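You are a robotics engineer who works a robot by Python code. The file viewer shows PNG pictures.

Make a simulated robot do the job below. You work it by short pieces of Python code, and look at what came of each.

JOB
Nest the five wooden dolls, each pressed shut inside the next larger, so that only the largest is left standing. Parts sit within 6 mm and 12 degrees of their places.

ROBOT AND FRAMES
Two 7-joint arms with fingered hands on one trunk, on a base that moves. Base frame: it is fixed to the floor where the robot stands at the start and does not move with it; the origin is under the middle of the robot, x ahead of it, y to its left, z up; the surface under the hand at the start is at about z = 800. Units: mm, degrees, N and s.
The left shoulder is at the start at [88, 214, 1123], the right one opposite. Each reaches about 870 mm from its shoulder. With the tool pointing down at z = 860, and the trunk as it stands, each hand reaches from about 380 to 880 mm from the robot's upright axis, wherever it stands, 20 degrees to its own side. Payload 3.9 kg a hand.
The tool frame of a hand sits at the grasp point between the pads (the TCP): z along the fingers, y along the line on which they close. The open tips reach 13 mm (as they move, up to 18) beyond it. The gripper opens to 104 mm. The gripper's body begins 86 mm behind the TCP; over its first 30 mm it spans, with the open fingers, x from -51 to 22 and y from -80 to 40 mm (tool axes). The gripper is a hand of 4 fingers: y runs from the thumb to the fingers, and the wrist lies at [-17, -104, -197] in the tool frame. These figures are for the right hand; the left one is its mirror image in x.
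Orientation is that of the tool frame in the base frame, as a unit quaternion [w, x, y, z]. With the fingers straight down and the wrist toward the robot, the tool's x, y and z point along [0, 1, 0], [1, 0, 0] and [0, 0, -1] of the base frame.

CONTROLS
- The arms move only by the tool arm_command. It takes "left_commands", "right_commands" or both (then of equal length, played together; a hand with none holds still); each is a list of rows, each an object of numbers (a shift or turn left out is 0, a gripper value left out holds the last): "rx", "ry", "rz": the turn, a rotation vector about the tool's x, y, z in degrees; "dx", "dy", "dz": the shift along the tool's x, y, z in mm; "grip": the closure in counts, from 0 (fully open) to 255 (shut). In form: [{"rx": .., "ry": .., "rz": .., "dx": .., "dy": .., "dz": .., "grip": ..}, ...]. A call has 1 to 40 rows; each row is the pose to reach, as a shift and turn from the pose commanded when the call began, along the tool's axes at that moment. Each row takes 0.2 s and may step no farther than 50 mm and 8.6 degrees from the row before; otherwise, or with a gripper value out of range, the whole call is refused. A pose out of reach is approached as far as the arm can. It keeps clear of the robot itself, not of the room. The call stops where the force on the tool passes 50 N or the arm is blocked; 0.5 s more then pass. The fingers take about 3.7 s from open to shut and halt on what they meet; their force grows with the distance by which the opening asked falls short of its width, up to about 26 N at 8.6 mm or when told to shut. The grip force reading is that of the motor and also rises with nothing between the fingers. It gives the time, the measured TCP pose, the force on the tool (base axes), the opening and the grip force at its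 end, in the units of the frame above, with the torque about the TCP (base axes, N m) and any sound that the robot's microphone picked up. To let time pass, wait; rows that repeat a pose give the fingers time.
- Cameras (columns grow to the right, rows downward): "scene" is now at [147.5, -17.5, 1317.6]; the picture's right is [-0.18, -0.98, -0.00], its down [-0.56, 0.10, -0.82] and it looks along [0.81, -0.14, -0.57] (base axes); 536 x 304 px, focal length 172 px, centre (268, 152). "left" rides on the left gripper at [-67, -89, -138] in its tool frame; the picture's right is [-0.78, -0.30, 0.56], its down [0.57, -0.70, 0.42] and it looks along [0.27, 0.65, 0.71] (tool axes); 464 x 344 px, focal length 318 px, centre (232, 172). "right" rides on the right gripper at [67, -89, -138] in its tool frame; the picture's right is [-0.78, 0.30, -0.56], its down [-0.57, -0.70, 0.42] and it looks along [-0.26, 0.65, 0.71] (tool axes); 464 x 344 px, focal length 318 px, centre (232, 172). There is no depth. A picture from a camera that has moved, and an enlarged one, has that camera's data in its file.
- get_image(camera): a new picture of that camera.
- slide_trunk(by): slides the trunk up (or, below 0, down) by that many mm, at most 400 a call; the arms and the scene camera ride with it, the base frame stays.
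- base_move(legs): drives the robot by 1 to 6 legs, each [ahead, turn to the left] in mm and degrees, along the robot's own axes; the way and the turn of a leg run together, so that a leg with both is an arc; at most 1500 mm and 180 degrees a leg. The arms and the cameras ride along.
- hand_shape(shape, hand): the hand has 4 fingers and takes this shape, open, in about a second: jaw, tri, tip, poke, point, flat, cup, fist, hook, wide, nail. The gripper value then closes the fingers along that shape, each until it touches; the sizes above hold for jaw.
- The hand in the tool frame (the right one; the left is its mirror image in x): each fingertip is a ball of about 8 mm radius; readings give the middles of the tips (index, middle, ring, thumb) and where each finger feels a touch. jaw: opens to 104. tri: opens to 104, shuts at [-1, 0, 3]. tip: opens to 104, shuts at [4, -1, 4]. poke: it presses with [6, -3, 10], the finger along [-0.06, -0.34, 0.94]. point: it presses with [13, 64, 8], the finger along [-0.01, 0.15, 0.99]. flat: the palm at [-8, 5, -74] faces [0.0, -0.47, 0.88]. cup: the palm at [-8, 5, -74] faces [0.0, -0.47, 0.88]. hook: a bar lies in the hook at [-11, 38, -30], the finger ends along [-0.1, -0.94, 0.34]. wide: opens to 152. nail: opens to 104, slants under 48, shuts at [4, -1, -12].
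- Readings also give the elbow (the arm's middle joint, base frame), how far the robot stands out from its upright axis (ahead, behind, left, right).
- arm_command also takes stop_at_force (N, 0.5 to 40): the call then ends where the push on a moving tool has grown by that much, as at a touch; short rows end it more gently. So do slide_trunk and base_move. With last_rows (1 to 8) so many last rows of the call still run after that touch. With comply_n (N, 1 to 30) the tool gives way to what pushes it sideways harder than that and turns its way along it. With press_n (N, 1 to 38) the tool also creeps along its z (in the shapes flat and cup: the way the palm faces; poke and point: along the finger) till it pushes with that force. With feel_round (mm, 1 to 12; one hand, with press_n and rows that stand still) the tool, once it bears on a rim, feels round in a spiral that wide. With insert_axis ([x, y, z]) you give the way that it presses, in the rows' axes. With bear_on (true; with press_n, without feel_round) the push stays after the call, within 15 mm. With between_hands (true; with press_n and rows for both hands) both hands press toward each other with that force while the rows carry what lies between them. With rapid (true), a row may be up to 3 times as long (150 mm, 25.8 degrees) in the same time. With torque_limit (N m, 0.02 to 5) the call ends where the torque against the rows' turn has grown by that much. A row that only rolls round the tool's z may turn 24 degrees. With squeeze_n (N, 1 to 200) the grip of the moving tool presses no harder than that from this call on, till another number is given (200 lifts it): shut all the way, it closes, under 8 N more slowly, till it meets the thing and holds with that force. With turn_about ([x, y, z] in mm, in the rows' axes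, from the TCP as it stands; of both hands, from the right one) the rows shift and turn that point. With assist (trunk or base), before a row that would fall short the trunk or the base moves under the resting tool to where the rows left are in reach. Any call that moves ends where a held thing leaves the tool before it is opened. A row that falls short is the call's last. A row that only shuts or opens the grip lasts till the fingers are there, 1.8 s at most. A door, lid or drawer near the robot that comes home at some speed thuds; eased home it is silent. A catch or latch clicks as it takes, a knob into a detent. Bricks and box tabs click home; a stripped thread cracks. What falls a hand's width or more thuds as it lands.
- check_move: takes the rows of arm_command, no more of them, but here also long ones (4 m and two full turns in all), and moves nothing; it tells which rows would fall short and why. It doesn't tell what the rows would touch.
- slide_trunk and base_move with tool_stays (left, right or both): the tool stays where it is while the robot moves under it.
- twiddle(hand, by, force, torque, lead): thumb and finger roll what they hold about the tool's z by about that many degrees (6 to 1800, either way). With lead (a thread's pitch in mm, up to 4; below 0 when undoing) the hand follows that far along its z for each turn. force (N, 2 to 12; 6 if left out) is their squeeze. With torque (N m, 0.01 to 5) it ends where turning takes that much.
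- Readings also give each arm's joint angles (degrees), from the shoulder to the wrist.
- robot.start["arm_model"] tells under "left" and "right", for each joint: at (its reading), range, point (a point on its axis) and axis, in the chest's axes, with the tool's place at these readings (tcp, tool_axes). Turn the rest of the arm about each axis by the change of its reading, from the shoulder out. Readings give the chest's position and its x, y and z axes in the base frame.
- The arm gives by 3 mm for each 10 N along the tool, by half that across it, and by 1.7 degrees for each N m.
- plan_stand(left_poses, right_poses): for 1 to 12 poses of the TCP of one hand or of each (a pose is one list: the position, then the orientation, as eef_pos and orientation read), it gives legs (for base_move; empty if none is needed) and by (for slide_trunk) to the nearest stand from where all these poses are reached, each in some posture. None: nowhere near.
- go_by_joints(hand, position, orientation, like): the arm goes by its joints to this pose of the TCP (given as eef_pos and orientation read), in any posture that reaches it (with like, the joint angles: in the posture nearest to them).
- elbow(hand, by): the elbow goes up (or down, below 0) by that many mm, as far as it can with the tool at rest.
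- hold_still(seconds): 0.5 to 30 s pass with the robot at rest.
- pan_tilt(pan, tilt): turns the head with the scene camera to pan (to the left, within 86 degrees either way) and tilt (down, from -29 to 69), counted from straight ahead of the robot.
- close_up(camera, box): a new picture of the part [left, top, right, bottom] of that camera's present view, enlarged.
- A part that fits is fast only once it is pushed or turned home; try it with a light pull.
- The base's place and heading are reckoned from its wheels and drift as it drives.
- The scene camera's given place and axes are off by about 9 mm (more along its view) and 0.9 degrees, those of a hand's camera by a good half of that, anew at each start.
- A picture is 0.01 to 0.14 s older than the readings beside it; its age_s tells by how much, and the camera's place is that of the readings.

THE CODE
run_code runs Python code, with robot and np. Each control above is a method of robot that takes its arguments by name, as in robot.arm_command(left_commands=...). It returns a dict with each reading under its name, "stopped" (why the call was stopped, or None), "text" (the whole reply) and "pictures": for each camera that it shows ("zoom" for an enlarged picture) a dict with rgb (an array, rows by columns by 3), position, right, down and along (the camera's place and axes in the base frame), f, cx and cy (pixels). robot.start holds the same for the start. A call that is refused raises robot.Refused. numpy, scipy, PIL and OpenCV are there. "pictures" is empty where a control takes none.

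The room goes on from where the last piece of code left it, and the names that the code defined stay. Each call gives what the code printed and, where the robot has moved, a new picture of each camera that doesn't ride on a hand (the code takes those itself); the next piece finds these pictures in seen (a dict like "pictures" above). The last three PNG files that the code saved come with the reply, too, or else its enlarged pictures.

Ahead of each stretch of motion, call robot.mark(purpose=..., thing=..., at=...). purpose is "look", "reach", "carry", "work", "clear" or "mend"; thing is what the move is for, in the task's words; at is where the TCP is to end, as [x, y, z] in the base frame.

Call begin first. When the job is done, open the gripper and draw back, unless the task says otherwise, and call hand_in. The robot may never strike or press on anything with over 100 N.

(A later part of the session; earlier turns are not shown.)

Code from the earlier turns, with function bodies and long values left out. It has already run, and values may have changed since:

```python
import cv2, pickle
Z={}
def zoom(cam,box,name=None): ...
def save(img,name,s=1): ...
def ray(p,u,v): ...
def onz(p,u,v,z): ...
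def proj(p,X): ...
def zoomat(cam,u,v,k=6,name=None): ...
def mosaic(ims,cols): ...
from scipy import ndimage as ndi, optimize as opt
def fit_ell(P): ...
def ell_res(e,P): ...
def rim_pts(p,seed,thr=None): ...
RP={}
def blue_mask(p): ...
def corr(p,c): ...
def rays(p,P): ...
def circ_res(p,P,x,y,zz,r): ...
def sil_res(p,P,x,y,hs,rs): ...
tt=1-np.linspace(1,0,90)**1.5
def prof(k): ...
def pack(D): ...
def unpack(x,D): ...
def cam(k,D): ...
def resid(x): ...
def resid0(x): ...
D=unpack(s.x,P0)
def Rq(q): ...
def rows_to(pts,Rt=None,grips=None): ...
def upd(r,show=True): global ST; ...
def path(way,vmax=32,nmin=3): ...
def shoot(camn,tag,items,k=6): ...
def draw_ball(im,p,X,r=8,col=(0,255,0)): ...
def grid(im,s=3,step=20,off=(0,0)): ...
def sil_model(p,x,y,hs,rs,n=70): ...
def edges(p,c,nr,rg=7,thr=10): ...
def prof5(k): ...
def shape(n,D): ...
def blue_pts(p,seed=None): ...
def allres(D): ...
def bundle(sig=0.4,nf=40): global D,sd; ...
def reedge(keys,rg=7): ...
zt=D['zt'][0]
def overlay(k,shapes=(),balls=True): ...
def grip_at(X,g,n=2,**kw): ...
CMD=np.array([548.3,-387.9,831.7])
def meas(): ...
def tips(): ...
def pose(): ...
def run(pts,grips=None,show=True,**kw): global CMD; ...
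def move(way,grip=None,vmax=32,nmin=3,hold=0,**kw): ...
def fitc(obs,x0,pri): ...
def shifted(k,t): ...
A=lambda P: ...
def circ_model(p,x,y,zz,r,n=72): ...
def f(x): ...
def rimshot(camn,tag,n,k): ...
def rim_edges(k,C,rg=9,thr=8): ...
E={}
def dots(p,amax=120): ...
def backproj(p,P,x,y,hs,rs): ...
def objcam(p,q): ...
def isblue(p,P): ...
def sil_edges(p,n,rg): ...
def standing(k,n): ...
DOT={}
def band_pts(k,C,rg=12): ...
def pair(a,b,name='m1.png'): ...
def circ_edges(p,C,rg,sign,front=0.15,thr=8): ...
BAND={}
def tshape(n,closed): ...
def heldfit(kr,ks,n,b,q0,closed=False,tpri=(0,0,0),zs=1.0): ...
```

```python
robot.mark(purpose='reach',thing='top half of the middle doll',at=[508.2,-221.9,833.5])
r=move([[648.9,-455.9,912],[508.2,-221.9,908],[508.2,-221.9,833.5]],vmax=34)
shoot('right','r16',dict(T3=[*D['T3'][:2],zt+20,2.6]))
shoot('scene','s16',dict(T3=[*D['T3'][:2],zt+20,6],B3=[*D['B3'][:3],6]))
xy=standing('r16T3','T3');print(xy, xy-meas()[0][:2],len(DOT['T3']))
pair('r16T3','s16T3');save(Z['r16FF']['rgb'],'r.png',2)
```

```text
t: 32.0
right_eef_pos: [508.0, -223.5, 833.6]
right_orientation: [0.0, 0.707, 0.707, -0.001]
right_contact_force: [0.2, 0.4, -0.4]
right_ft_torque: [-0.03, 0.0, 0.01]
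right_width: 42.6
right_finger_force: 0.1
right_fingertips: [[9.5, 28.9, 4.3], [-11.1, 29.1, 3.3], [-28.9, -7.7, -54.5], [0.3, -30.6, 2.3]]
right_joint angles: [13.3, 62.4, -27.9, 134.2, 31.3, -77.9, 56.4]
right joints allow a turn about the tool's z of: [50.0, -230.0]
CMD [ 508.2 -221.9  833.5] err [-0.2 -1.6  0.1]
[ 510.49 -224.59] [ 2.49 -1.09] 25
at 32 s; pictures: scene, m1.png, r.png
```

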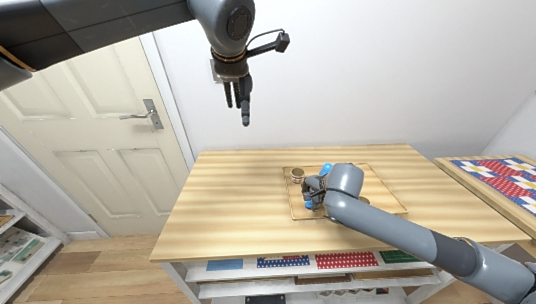

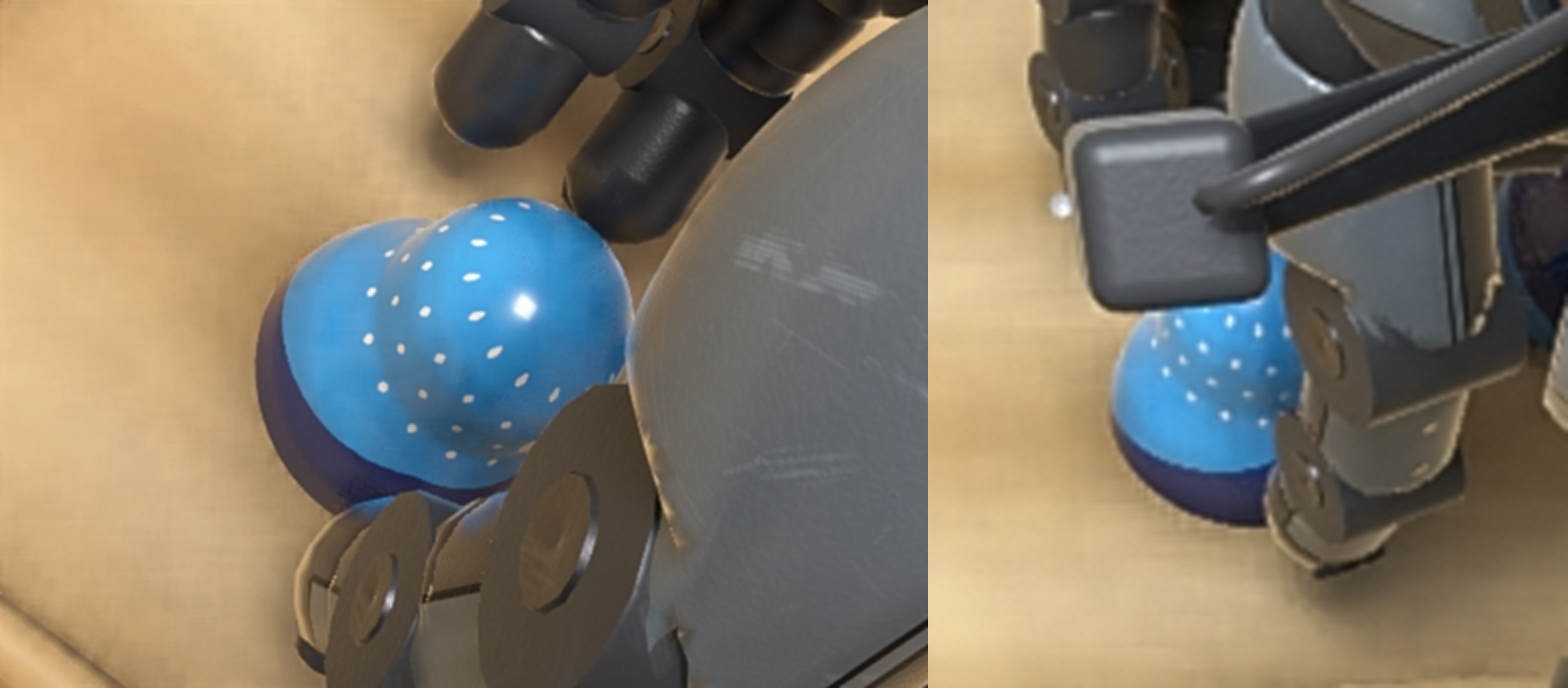

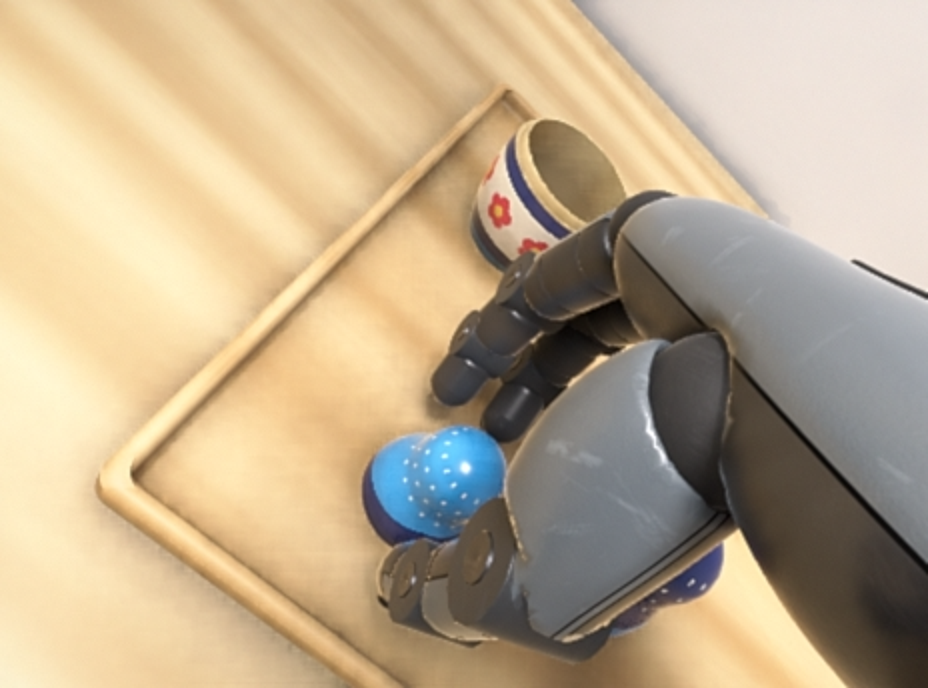

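```python
r=run([CMD],[255],squeeze_n=14)
shoot('right','r17',dict(T3=[*D['T3'][:2],zt+20,2.6]))
def inhand(k,n,q0):
    x=np.array(q0,float); q0=x.copy(); hs,rs=tshape(n,False); Pd=dots(Z[k]); p=cam(k,D)
    best=(1e9,0,0,0)
    for yaw in range(-10,11,2):
        u=proj(objcam(p,x+[0,0,0,0,0,yaw]),DOT[n])
        for du in np.arange(-20,20.1,1):
            for dv in np.arange(-20,20.1,1):
                c=np.minimum(np.linalg.norm(Pd[:,None]-(u+[du,dv])[None],axis=2).min(1),5).sum()+0.1*np.hypot(du,dv)
                if c<best[0]: best=(c,du,dv,yaw)
    zc=x[2]+.65*D[n][3]; c=proj(p,[x[0],x[1],zc]); x[:2]=onz(p,c[0]+best[1],c[1]+best[2],zc)[:2]; x[5]+=best[3]
    for it,rg in enumerate((9,5,3)):
        Er=sil_edges(objcam(p,x),n,rg)
        u=proj(objcam(p,x),DOT[n]); dd=np.linalg.norm(Pd[:,None]-u[None],axis=2); j=dd.argmin(1); ok=dd.min(1)<(6,4,3)[it]
        def f(x):
            po=objcam(p,x); R=[sil_res(po,Er,0,0,hs,rs)/.2,(proj(po,DOT[n][j[ok]])-Pd[ok]).ravel()/.6]
            return np.concatenate([np.sign(r)*np.sqrt(np.log1p(r*r)) for r in R]+[(x[2:]-q0[2:])/[.5,6,6,15]])
        s=opt.least_squares(f,x); x=s.x
    print('in hand',x[:3]-meas()[0],'tilt',x[3:],ok.sum(),len(Pd),round(s.cost,1)); return x
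x=inhand('r17T3','T3',[*xy,D['zt'][0],0,0,0]); save(Z['r17T3']['rgb'],'m1.png',2)
```

```text
t: 33.9
right_eef_pos: [508.1, -223.6, 834.0]
right_orientation: [0.0, 0.707, 0.707, 0.0]
right_contact_force: [0.8, -0.1, 1.0]
right_mean force: [0.09, 0.16, 0.27]
right_ft_torque: [0.01, -0.01, -0.02]
right_width: 20.2
right_finger_force: 13.8
right_fingertips: [[8.1, 15.8, 4.3], [-11.4, 18.4, 3.4], [-29.5, -7.0, -60.3], [-0.7, -17.1, 2.3]]
right_touch: [[4.9, 10.4, 3.2], [-7.8, 12.8, 3.8], -, [0.3, -10.4, 3.1]]
right_joint angles: [13.3, 62.4, -27.9, 134.2, 31.3, -77.9, 56.4]
right joints allow a turn about the tool's z of: [50.0, -230.0]
CMD [ 508.2 -221.9  833.5] err [-0.1 -1.7  0.5]
in hand [  1.38  -2.08 -27.82] tilt [-0.02  1.34 -0.77] 16 20 13.1
at 34 s; pictures: scene, m1.png
```

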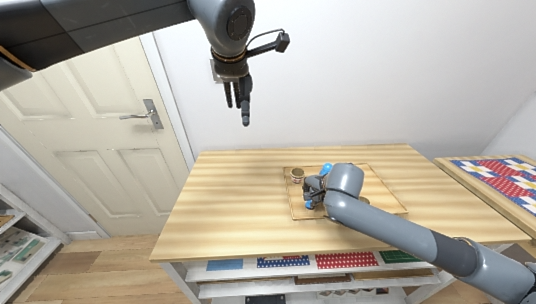

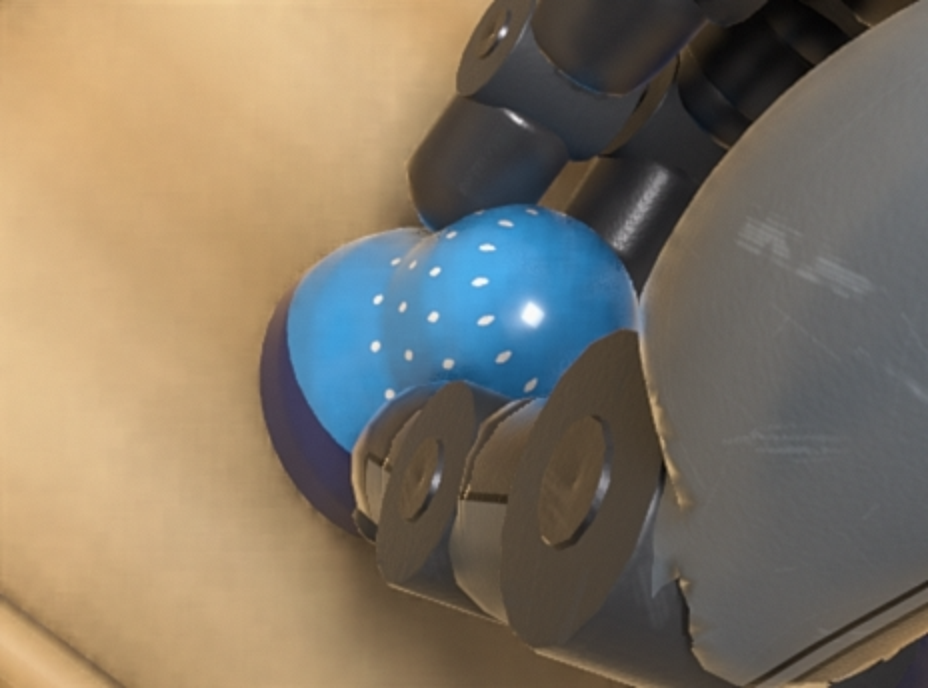

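```python
robot.mark(purpose='carry',thing='top half of the middle doll',at=[648.3,-456.8,860])
r=move([[508.2,-221.9,924],[648.3,-456.8,924],[648.3,-456.8,868.5]],vmax=32)
shoot('right','r18',dict(T3=[*D['B3'][:2],846,2.4]))
shoot('scene','s18',dict(T3=[*D['B3'][:2],846,6]))
x=heldfit('r18T3','s18T3','T3','B3',[*(meas()[0]+[1.4,-2.1,-27.5]),0,1.3,-1])
pair('r18T3','s18T3')
```

```text
t: 38.2
right_eef_pos: [649.5, -456.6, 868.7]
right_orientation: [0.0, 0.707, 0.707, 0.0]
right_contact_force: [0.5, -0.4, 0.2]
right_ft_torque: [0.02, 0.03, 0.0]
right_width: 20.1
right_finger_force: 14.3
right_fingertips: [[8.1, 15.8, 4.3], [-11.4, 18.4, 3.4], [-29.8, -4.8, -63.0], [-0.7, -17.1, 2.3]]
right_touch: [[4.4, 11.1, 4.0], [-7.7, 12.6, 4.8], -, [0.1, -11.1, 3.0]]
right_joint angles: [27.3, 63.7, -14.9, 88.9, 58.5, -65.9, 14.9]
right joints allow a turn about the tool's z of: [130.0, -70.0]
CMD [ 648.3 -456.8  868.5] err [1.2 0.2 0.2]
pose [ 649.33 -458.94  840.87    0.29    1.67   -0.92] cam shift [-0.7  -0.01 -0.91] 
 sd [0.16 0.11 0.19 0.17 0.2  0.29 0.13 0.09 0.28] n 59 69 15 21 [43, 49] cost 60.8
offset from B3 [ 0.76 -0.23  4.52]
at 38 s; pictures: scene, fit.png, m1.png
```

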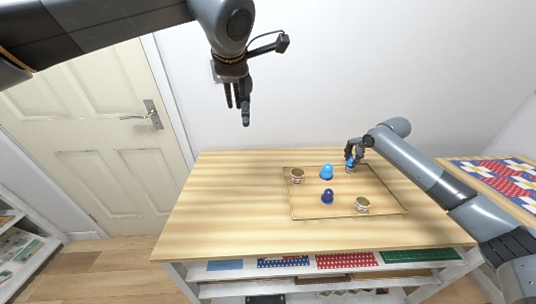

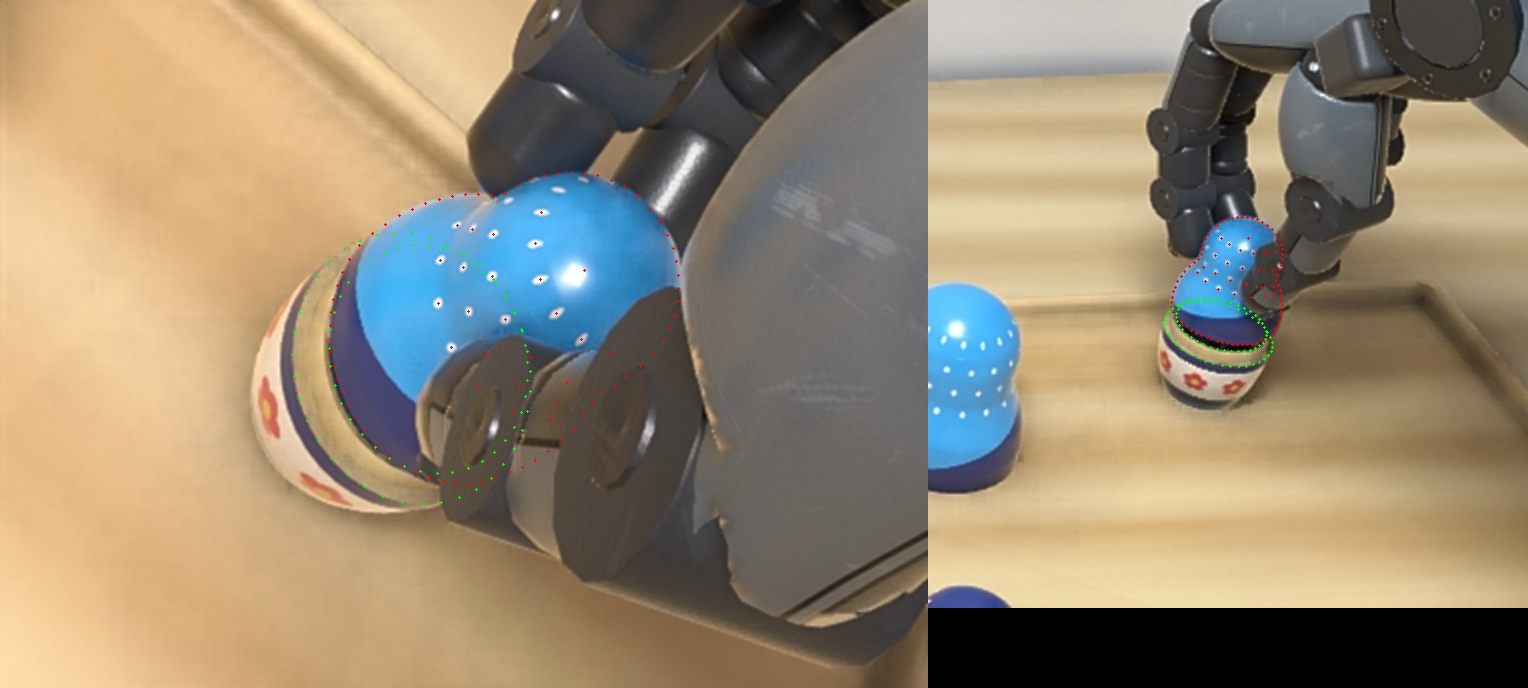

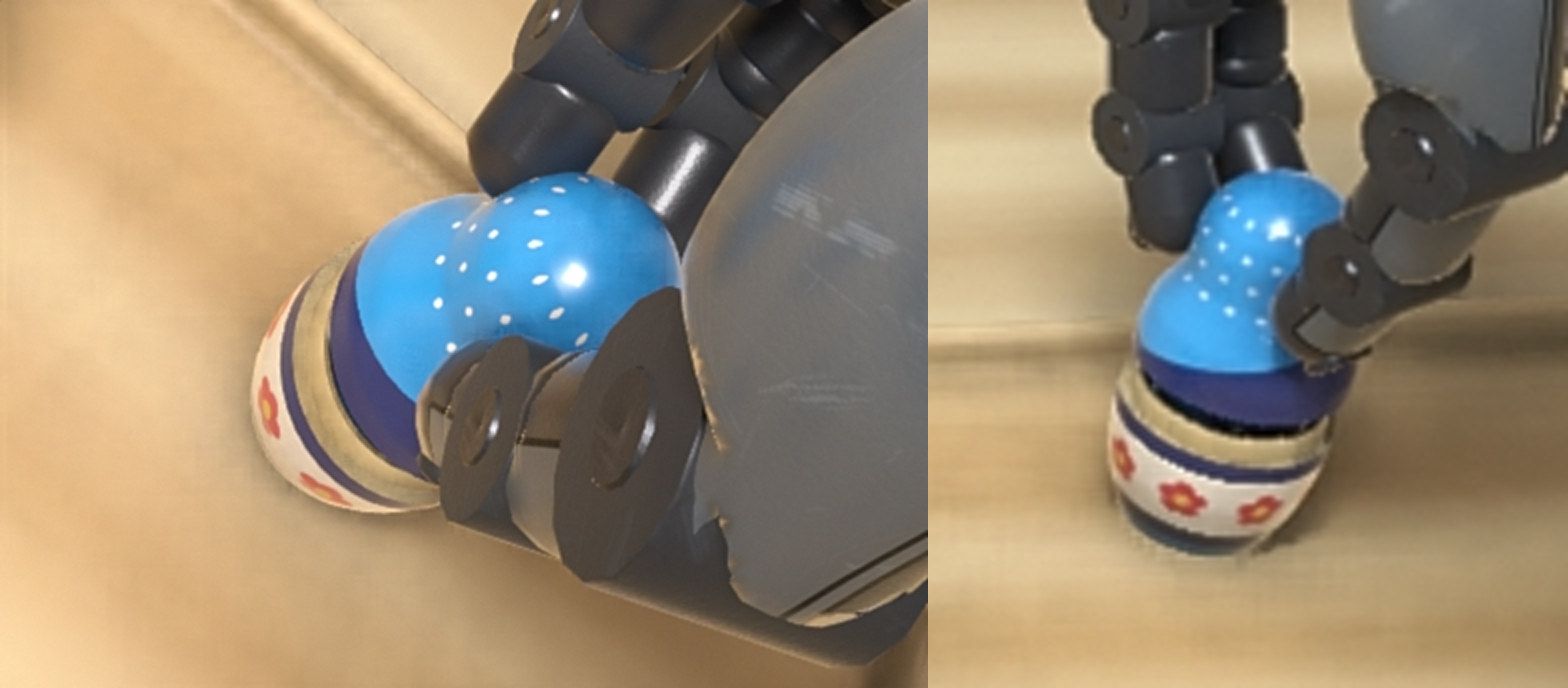

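```python
def press(dxy,gap,extra,lim):
    c=CMD.copy(); tot=gap+4.2+extra; n=int(np.ceil(tot/1.9)); zs=np.arange(1,n+1)/n*tot
    pts=[c+np.r_[np.array(dxy)*min(1,z_/max(gap-1,.5)),-z_] for z_ in zs]; pts+=[pts[-1]]*2
    return run(pts,stop_at_force=lim)
robot.mark(purpose='work',thing='press the middle doll shut',at=[647.6,-456.6,859])
r=press([-.7,.2],4.5,8.3,18)
shoot('right','r19',dict(T3=[*D['B3'][:2],840,2.4]))
shoot('scene','s19',dict(T3=[*D['B3'][:2],840,6]))
pair('r19T3','s19T3')
```

```text
t: 40.6
right_eef_pos: [647.9, -456.5, 858.5]
right_orientation: [0.005, 0.707, 0.707, 0.003]
right_contact_force: [0.8, -1.0, 9.9]
right_mean force: [0.38, 0.12, 10.1]
right_ft_torque: [0.01, -0.07, -0.02]
right_width: 20.4
right_finger_force: 13.9
right_fingertips: [[8.1, 15.8, 4.3], [-11.3, 16.4, 1.9], [-29.8, -4.8, -63.0], [-0.7, -17.1, 2.3]]
right_touch: [[5.2, 11.0, 3.7], [-7.6, 14.0, 8.6], -, [0.2, -13.0, 3.2]]
right_joint angles: [26.1, 63.1, -15.1, 88.9, 57.4, -64.2, 14.9]
right joints allow a turn about the tool's z of: [130.0, -70.0]
heard: snap
CMD [ 647.6 -456.6  851.5] err [0.3 0.1 7. ]
at 41 s; pictures: scene, m1.png
```

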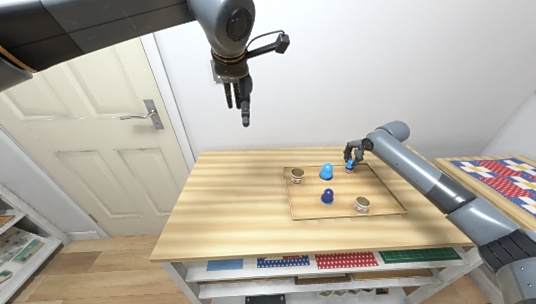

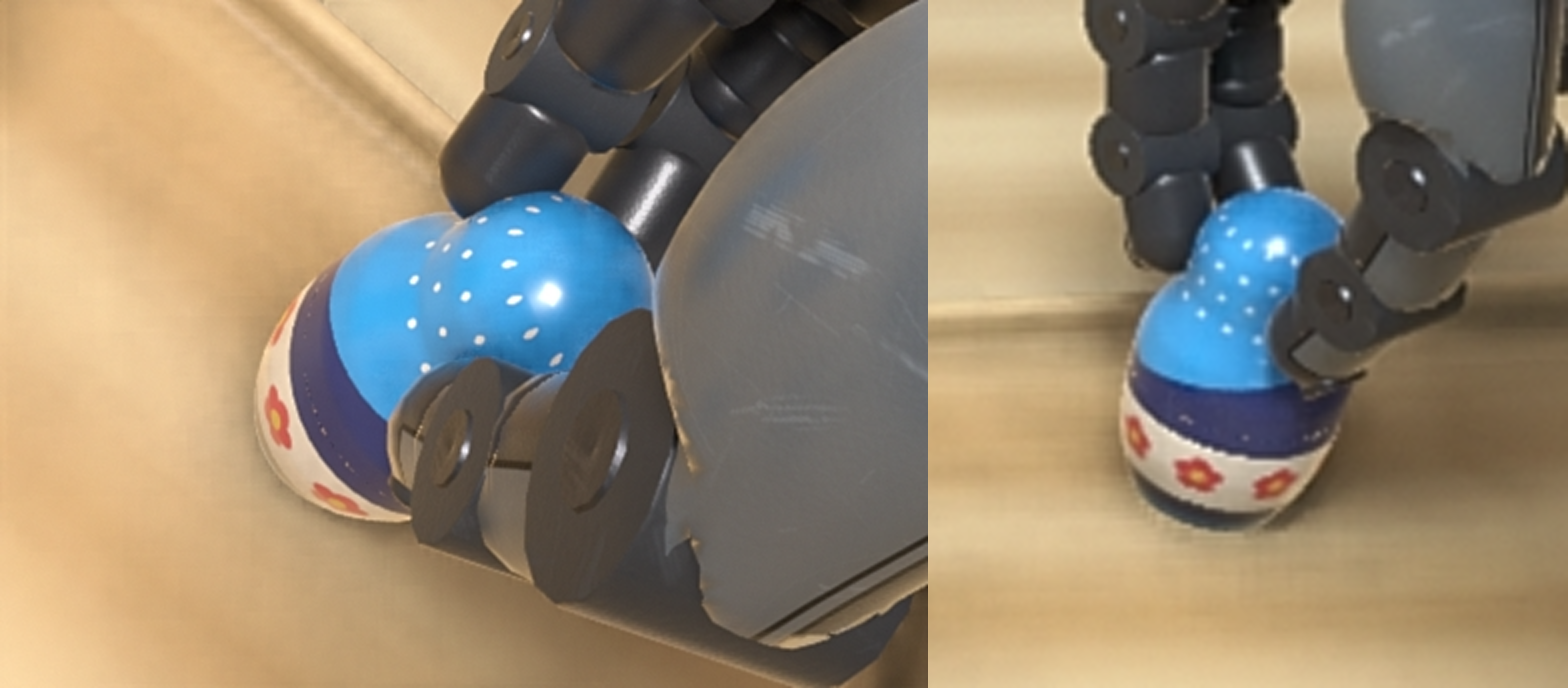

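```python
robot.mark(purpose='carry',thing='middle doll',at=[464.2,-389.6,862])
r=move([[647.6,-456.6,920],[464.2,-389.6,922],[464.2,-389.6,903.5]],vmax=28)
shoot('right','r20',dict(T3=[*D['B2'][:2],868,2.2]))
shoot('scene','s20',dict(T3=[*D['B2'][:2],866,6]))
x=heldfit('r20T3','s20T3','T3','B2',[*(meas()[0]+[.6,-2.3,-27]),0,1.3,-1],True)
pair('r20T3','s20T3')
```

```text
t: 43.9
right_eef_pos: [463.7, -389.1, 903.8]
right_orientation: [0.0, 0.707, 0.707, 0.0]
right_contact_force: [0.5, -0.8, -0.9]
right_ft_torque: [0.0, -0.02, -0.04]
right_width: 18.3
right_finger_force: 13.8
right_fingertips: [[8.2, 14.8, 4.5], [-11.3, 16.4, 1.9], [-29.8, -4.8, -63.0], [0.7, -18.1, 3.1]]
right_touch: [[5.3, 10.9, 4.5], [-7.8, 12.0, 6.0], -, [0.0, -12.7, 3.1]]
right_joint angles: [-17.5, 66.6, 20.7, 134.9, 57.8, -74.6, 29.9]
right joints allow a turn about the tool's z of: [120.0, -210.0]
CMD [ 464.2 -389.6  903.5] err [-0.5  0.5  0.3]
pose [ 462.69 -391.35  877.04    0.74    0.54   -2.82] cam shift [ 0.24 -0.68  0.73] 
 sd [0.11 0.08 0.17 0.15 0.18 0.32 0.08 0.06 0.22] n 57 73 15 24 [51, 40, 63] cost 39.1
offset from B2 [-1.88  0.43 31.26]
at 44 s; pictures: scene, fit.png, m1.png
```

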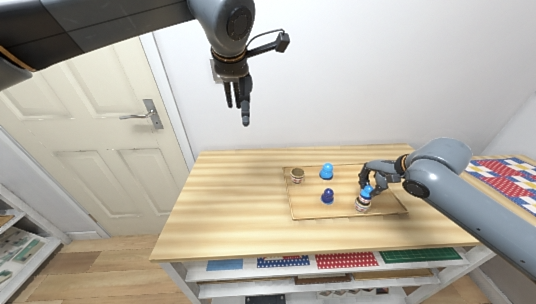

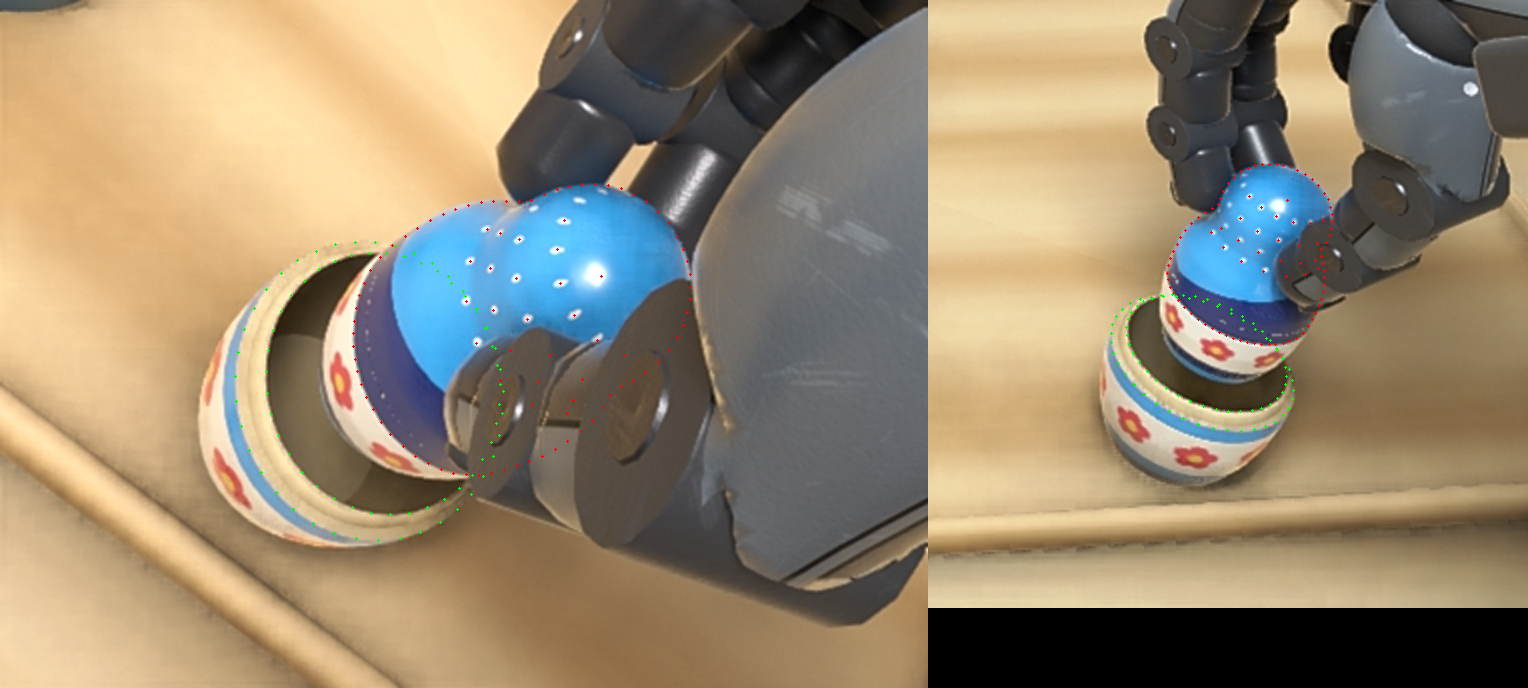

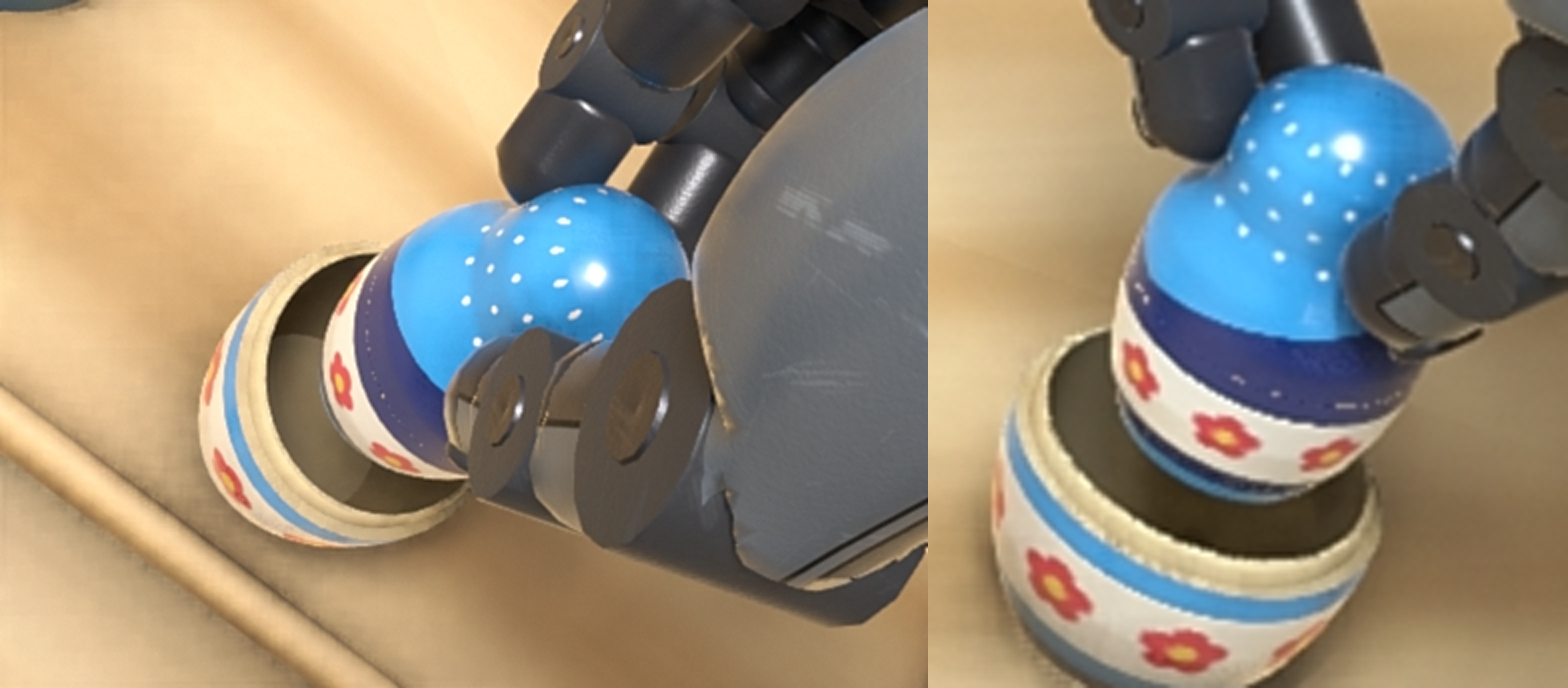

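```python
r=move([CMD+[1.8,-.4,-12],CMD+[1.8,-.4,-42.5]],vmax=8,stop_at_force=3)
shoot('right','r21',dict(T3=[*D['B2'][:3],2.2]))
save(Z['r21T3']['rgb'],'m2.png',1.5)
if meas()[0][2]<864:
    robot.mark(purpose='clear',thing='middle doll',at=[466,-390,900])
    r=run([CMD],[125])
shoot('right','r22',dict(T3=[*D['B2'][:3],2.2]))
shoot('scene','s22',dict(T3=[*D['B2'][:3],6]))
pair('r22T3','s22T3')
```

```text
t: 46.7
right_eef_pos: [466.5, -390.1, 862.3]
right_orientation: [0.0, 0.707, 0.707, 0.0]
right_contact_force: [0.0, 0.0, 1.4]
right_ft_torque: [0.02, -0.04, -0.03]
right_width: 18.3
right_finger_force: 13.8
right_fingertips: [[8.2, 14.8, 4.5], [-11.3, 16.4, 1.9], [-29.8, -4.8, -63.0], [0.7, -18.1, 3.1]]
right_touch: [[5.9, 10.8, 3.3], [-8.7, 13.3, 5.6], -, [-0.5, -12.5, 3.0]]
right_joint angles: [-18.8, 64.6, 14.7, 133.2, 51.9, -69.7, 29.6]
right joints allow a turn about the tool's z of: [120.0, -210.0]
stopped in row 8 (right hand): the force on the tool changed by as much as was asked; the commanded pose now lies on the row's line, as far along as the tool got
CMD [ 466.5  -390.1   861.88] err [0.   0.   0.42]
t: 48.2
right_eef_pos: [466.0, -389.6, 861.8]
right_orientation: [0.0, 0.707, 0.707, 0.0]
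right_contact_force: [0.1, 0.2, -0.2]
right_mean force: [-0.1, 0.34, 0.69]
right_ft_torque: [-0.01, -0.02, -0.05]
right_width: 52.3
right_finger_force: 0.0
right_fingertips: [[9.9, 34.4, 3.4], [-11.3, 33.8, 3.9], [-30.2, -6.7, -53.9], [0.3, -35.1, 2.8]]
right_joint angles: [-19.0, 64.5, 14.9, 133.4, 51.9, -69.6, 29.5]
right joints allow a turn about the tool's z of: [120.0, -210.0]
CMD [ 466.5  -390.1   861.88] err [-0.5   0.5  -0.08]
at 48 s; pictures: scene, m2.png, m1.png
```

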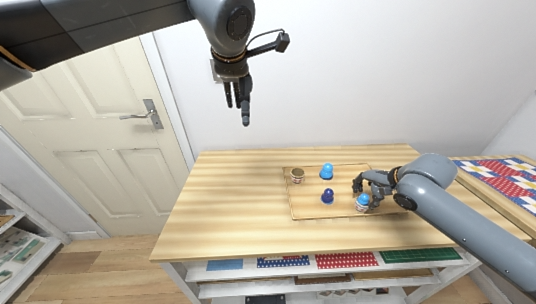

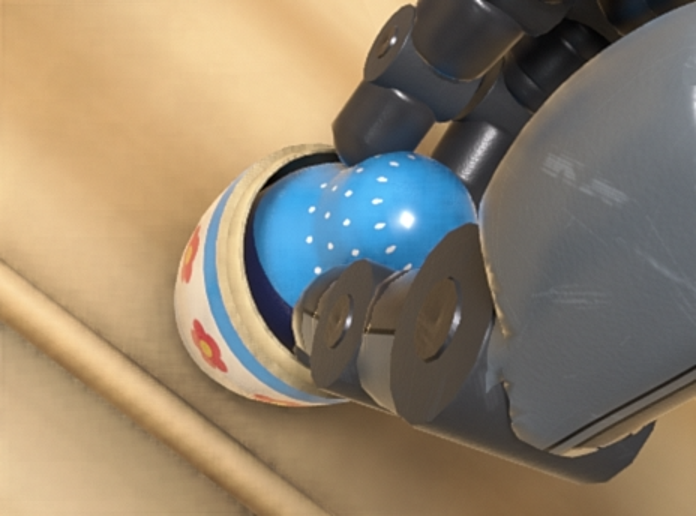

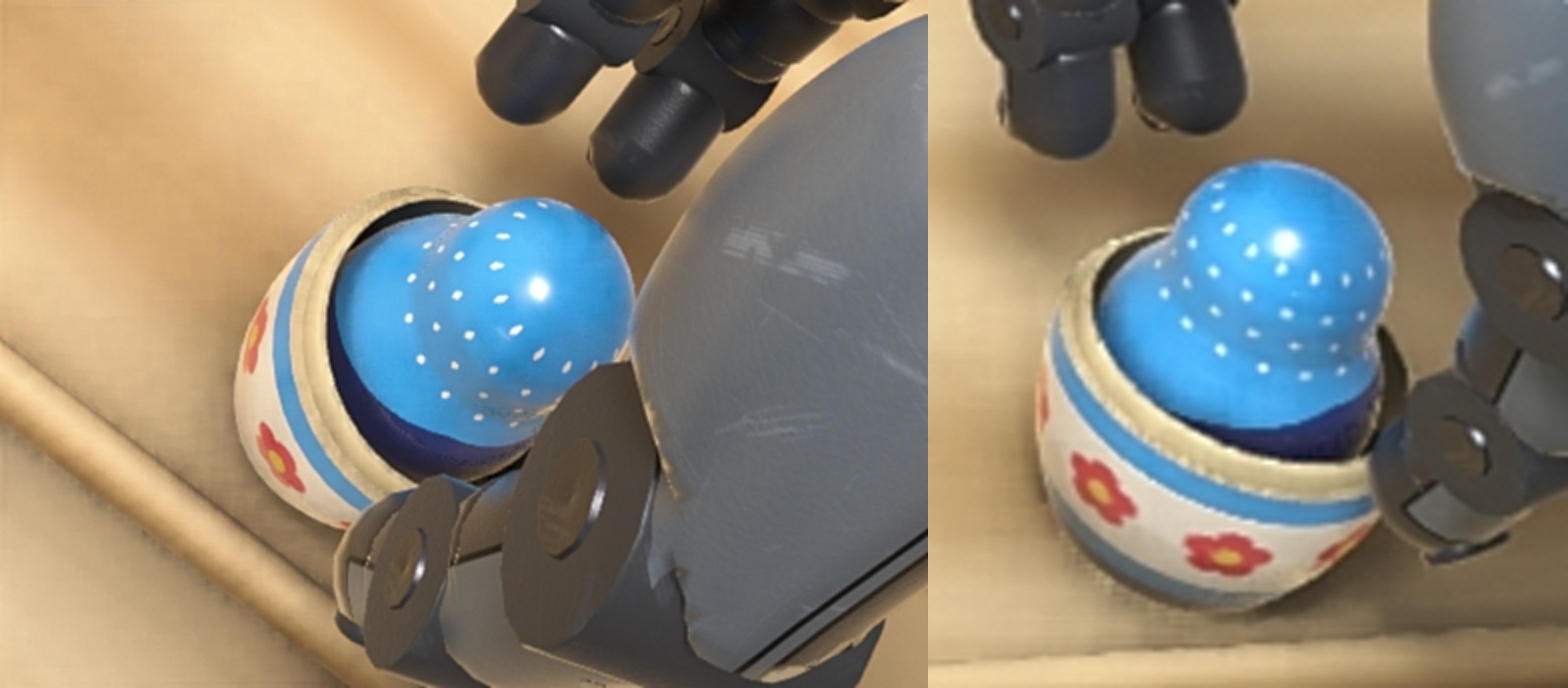

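```python
CMD=np.array([466.0,-390.0,861.6])
robot.mark(purpose='reach',thing='top half of the second largest doll',at=[523.2,-295.3,839.5])
r=move([[466,-390,908],[523.2,-295.3,903],[523.2,-295.3,839.5]],vmax=28)
shoot('right','r23',dict(T2=[*D['T2'][:2],zt+25,2.2]))
shoot('scene','s23',dict(T2=[*D['T2'][:2],zt+25,6]))
xy=standing('r23T2','T2');print(xy, xy-meas()[0][:2],len(DOT['T2']))
pair('r23T2','s23T2')
```

```text
t: 50.8
right_eef_pos: [523.5, -294.4, 840.3]
right_orientation: [0.0, 0.707, 0.707, 0.0]
right_contact_force: [-0.1, 0.5, 0.9]
right_ft_torque: [0.05, 0.02, -0.04]
right_width: 52.4
right_finger_force: 0.1
right_fingertips: [[9.9, 34.4, 3.4], [-11.3, 33.8, 3.9], [-30.2, -6.7, -53.9], [-0.4, -36.3, 3.0]]
right_joint angles: [5.7, 68.0, -15.8, 129.6, 40.7, -70.3, 47.2]
right joints allow a turn about the tool's z of: [110.0, -220.0]
CMD [ 523.2 -295.3  839.5] err [0.3 0.9 0.8]
[ 523.06 -297.11] [-0.44 -2.71] 19
at 51 s; pictures: scene, m1.png
```

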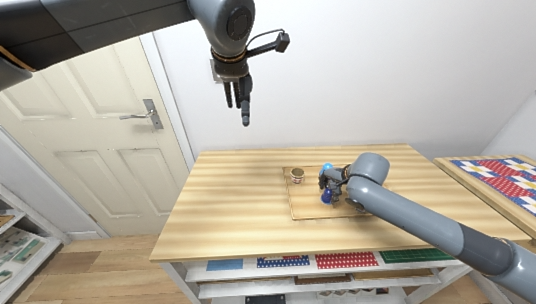

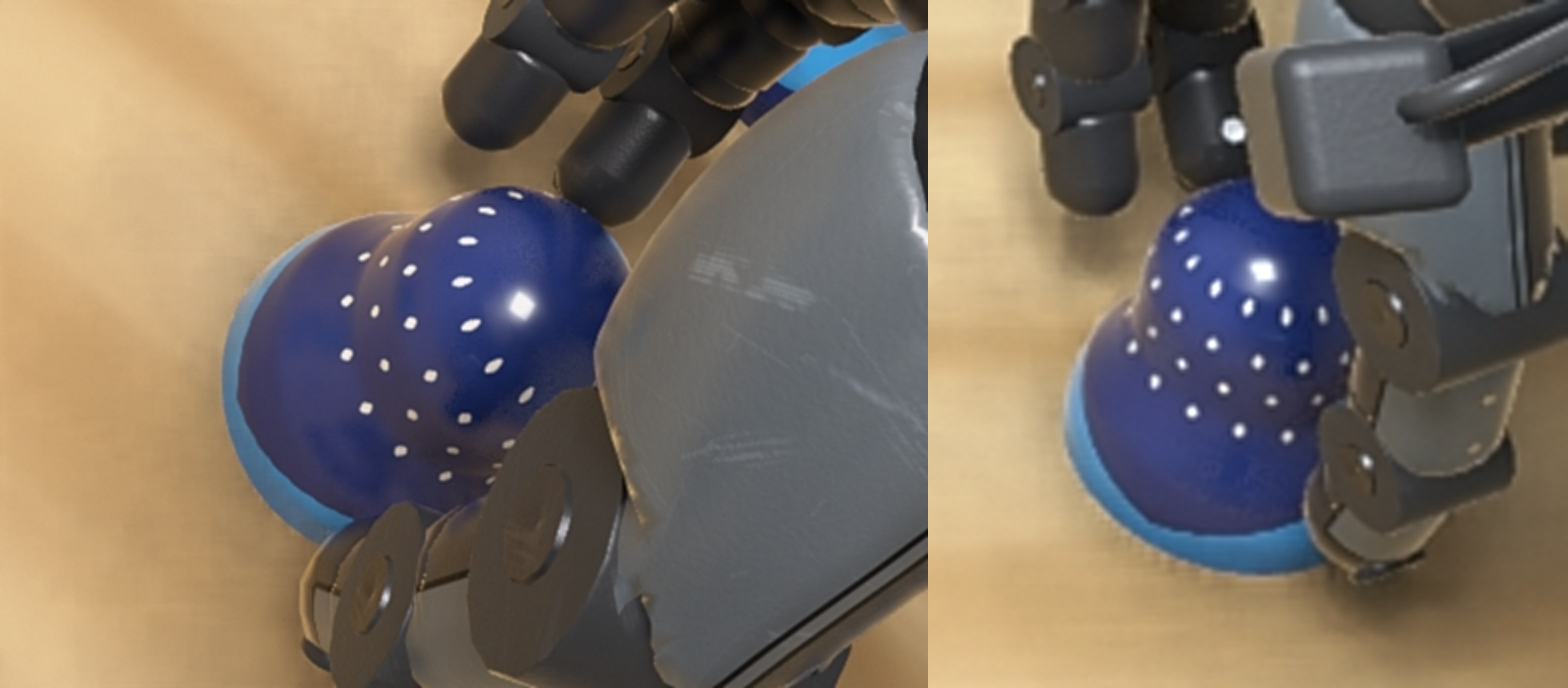

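```python
r=run([CMD],[255],squeeze_n=16)
shoot('right','r24',dict(T2=[*D['T2'][:2],zt+25,2.2]))
x=inhand('r24T2','T2',[*xy,D['zt'][0],0,0,0]); save(Z['r24T2']['rgb'],'m1.png',2); IH=x[:3]-meas()[0]; IT=x[3:]
```

```text
t: 52.7
right_eef_pos: [523.4, -294.4, 840.8]
right_orientation: [0.0, 0.707, 0.707, 0.0]
right_contact_force: [0.1, -0.3, -0.5]
right_mean force: [0.17, 0.03, 0.03]
right_ft_torque: [0.02, 0.02, 0.04]
right_width: 25.8
right_finger_force: 11.6
right_fingertips: [[8.3, 18.7, 3.6], [-11.0, 21.5, 4.1], [-29.7, -7.0, -58.8], [-1.5, -21.4, 2.8]]
right_touch: [[6.5, 14.1, 4.0], [-9.0, 16.3, 4.0], -, [-1.2, -15.1, 3.6]]
right_joint angles: [5.7, 68.0, -15.7, 129.7, 40.7, -70.3, 47.2]
right joints allow a turn about the tool's z of: [110.0, -220.0]
CMD [ 523.2 -295.3  839.5] err [0.2 0.9 1.3]
in hand [ -1.37  -3.84 -34.74] tilt [-0.56  0.49  2.62] 13 15 15.3
at 53 s; pictures: scene, m1.png
```

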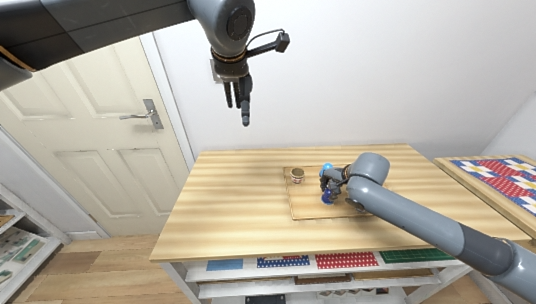

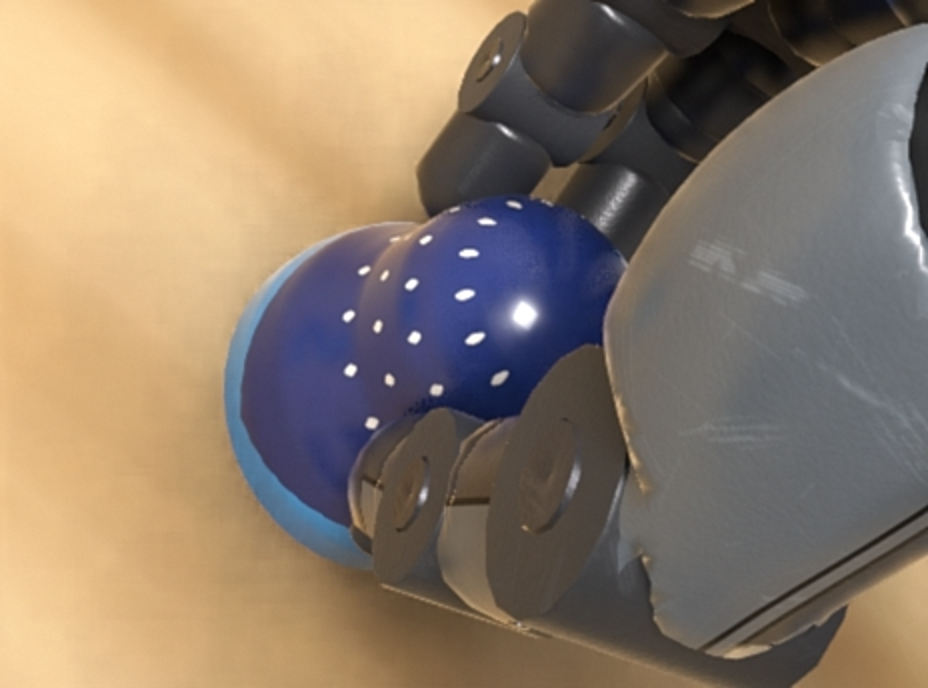

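```python
robot.mark(purpose='carry',thing='top half of the second largest doll',at=[465.8,-388.1,876])
r=move([[523.2,-295.3,938],[465.8,-388.1,938],[465.8,-388.1,884.5]],vmax=26)
shoot('right','r25',dict(T2=[*D['B2'][:2],860,2.1]))
shoot('scene','s25',dict(T2=[*D['B2'][:2],855,6]))
x=heldfit('r25T2','s25T2','T2','B2',[*(meas()[0]+IH),*IT])
pair('r25T2','s25T2')
```

```text
t: 56.0
right_eef_pos: [465.3, -387.5, 885.3]
right_orientation: [0.0, 0.707, 0.707, 0.0]
right_contact_force: [0.3, -0.3, 0.0]
right_ft_torque: [-0.03, -0.03, -0.03]
right_width: 25.7
right_finger_force: 16.5
right_fingertips: [[9.1, 20.1, 3.9], [-11.5, 20.7, 2.3], [-29.5, -5.0, -63.6], [-0.2, -21.8, 3.4]]
right_touch: [[7.6, 15.6, 4.1], [-9.2, 16.0, 3.3], -, [-1.0, -16.4, 2.6]]
right_joint angles: [-17.0, 64.3, 17.5, 134.3, 54.3, -73.7, 29.3]
right joints allow a turn about the tool's z of: [120.0, -210.0]
CMD [ 465.8 -388.1  884.5] err [-0.5  0.6  0.8]
pose [ 464.73 -391.41  850.95   -0.92    1.07    1.92] cam shift [-0.62 -0.44 -0.02] 
 sd [0.1  0.1  0.2  0.14 0.19 0.29 0.12 0.09 0.3 ] n 50 70 13 16 [41, 49] cost 49.0
offset from B2 [0.15 0.36 5.17]
at 56 s; pictures: scene, fit.png, m1.png
```

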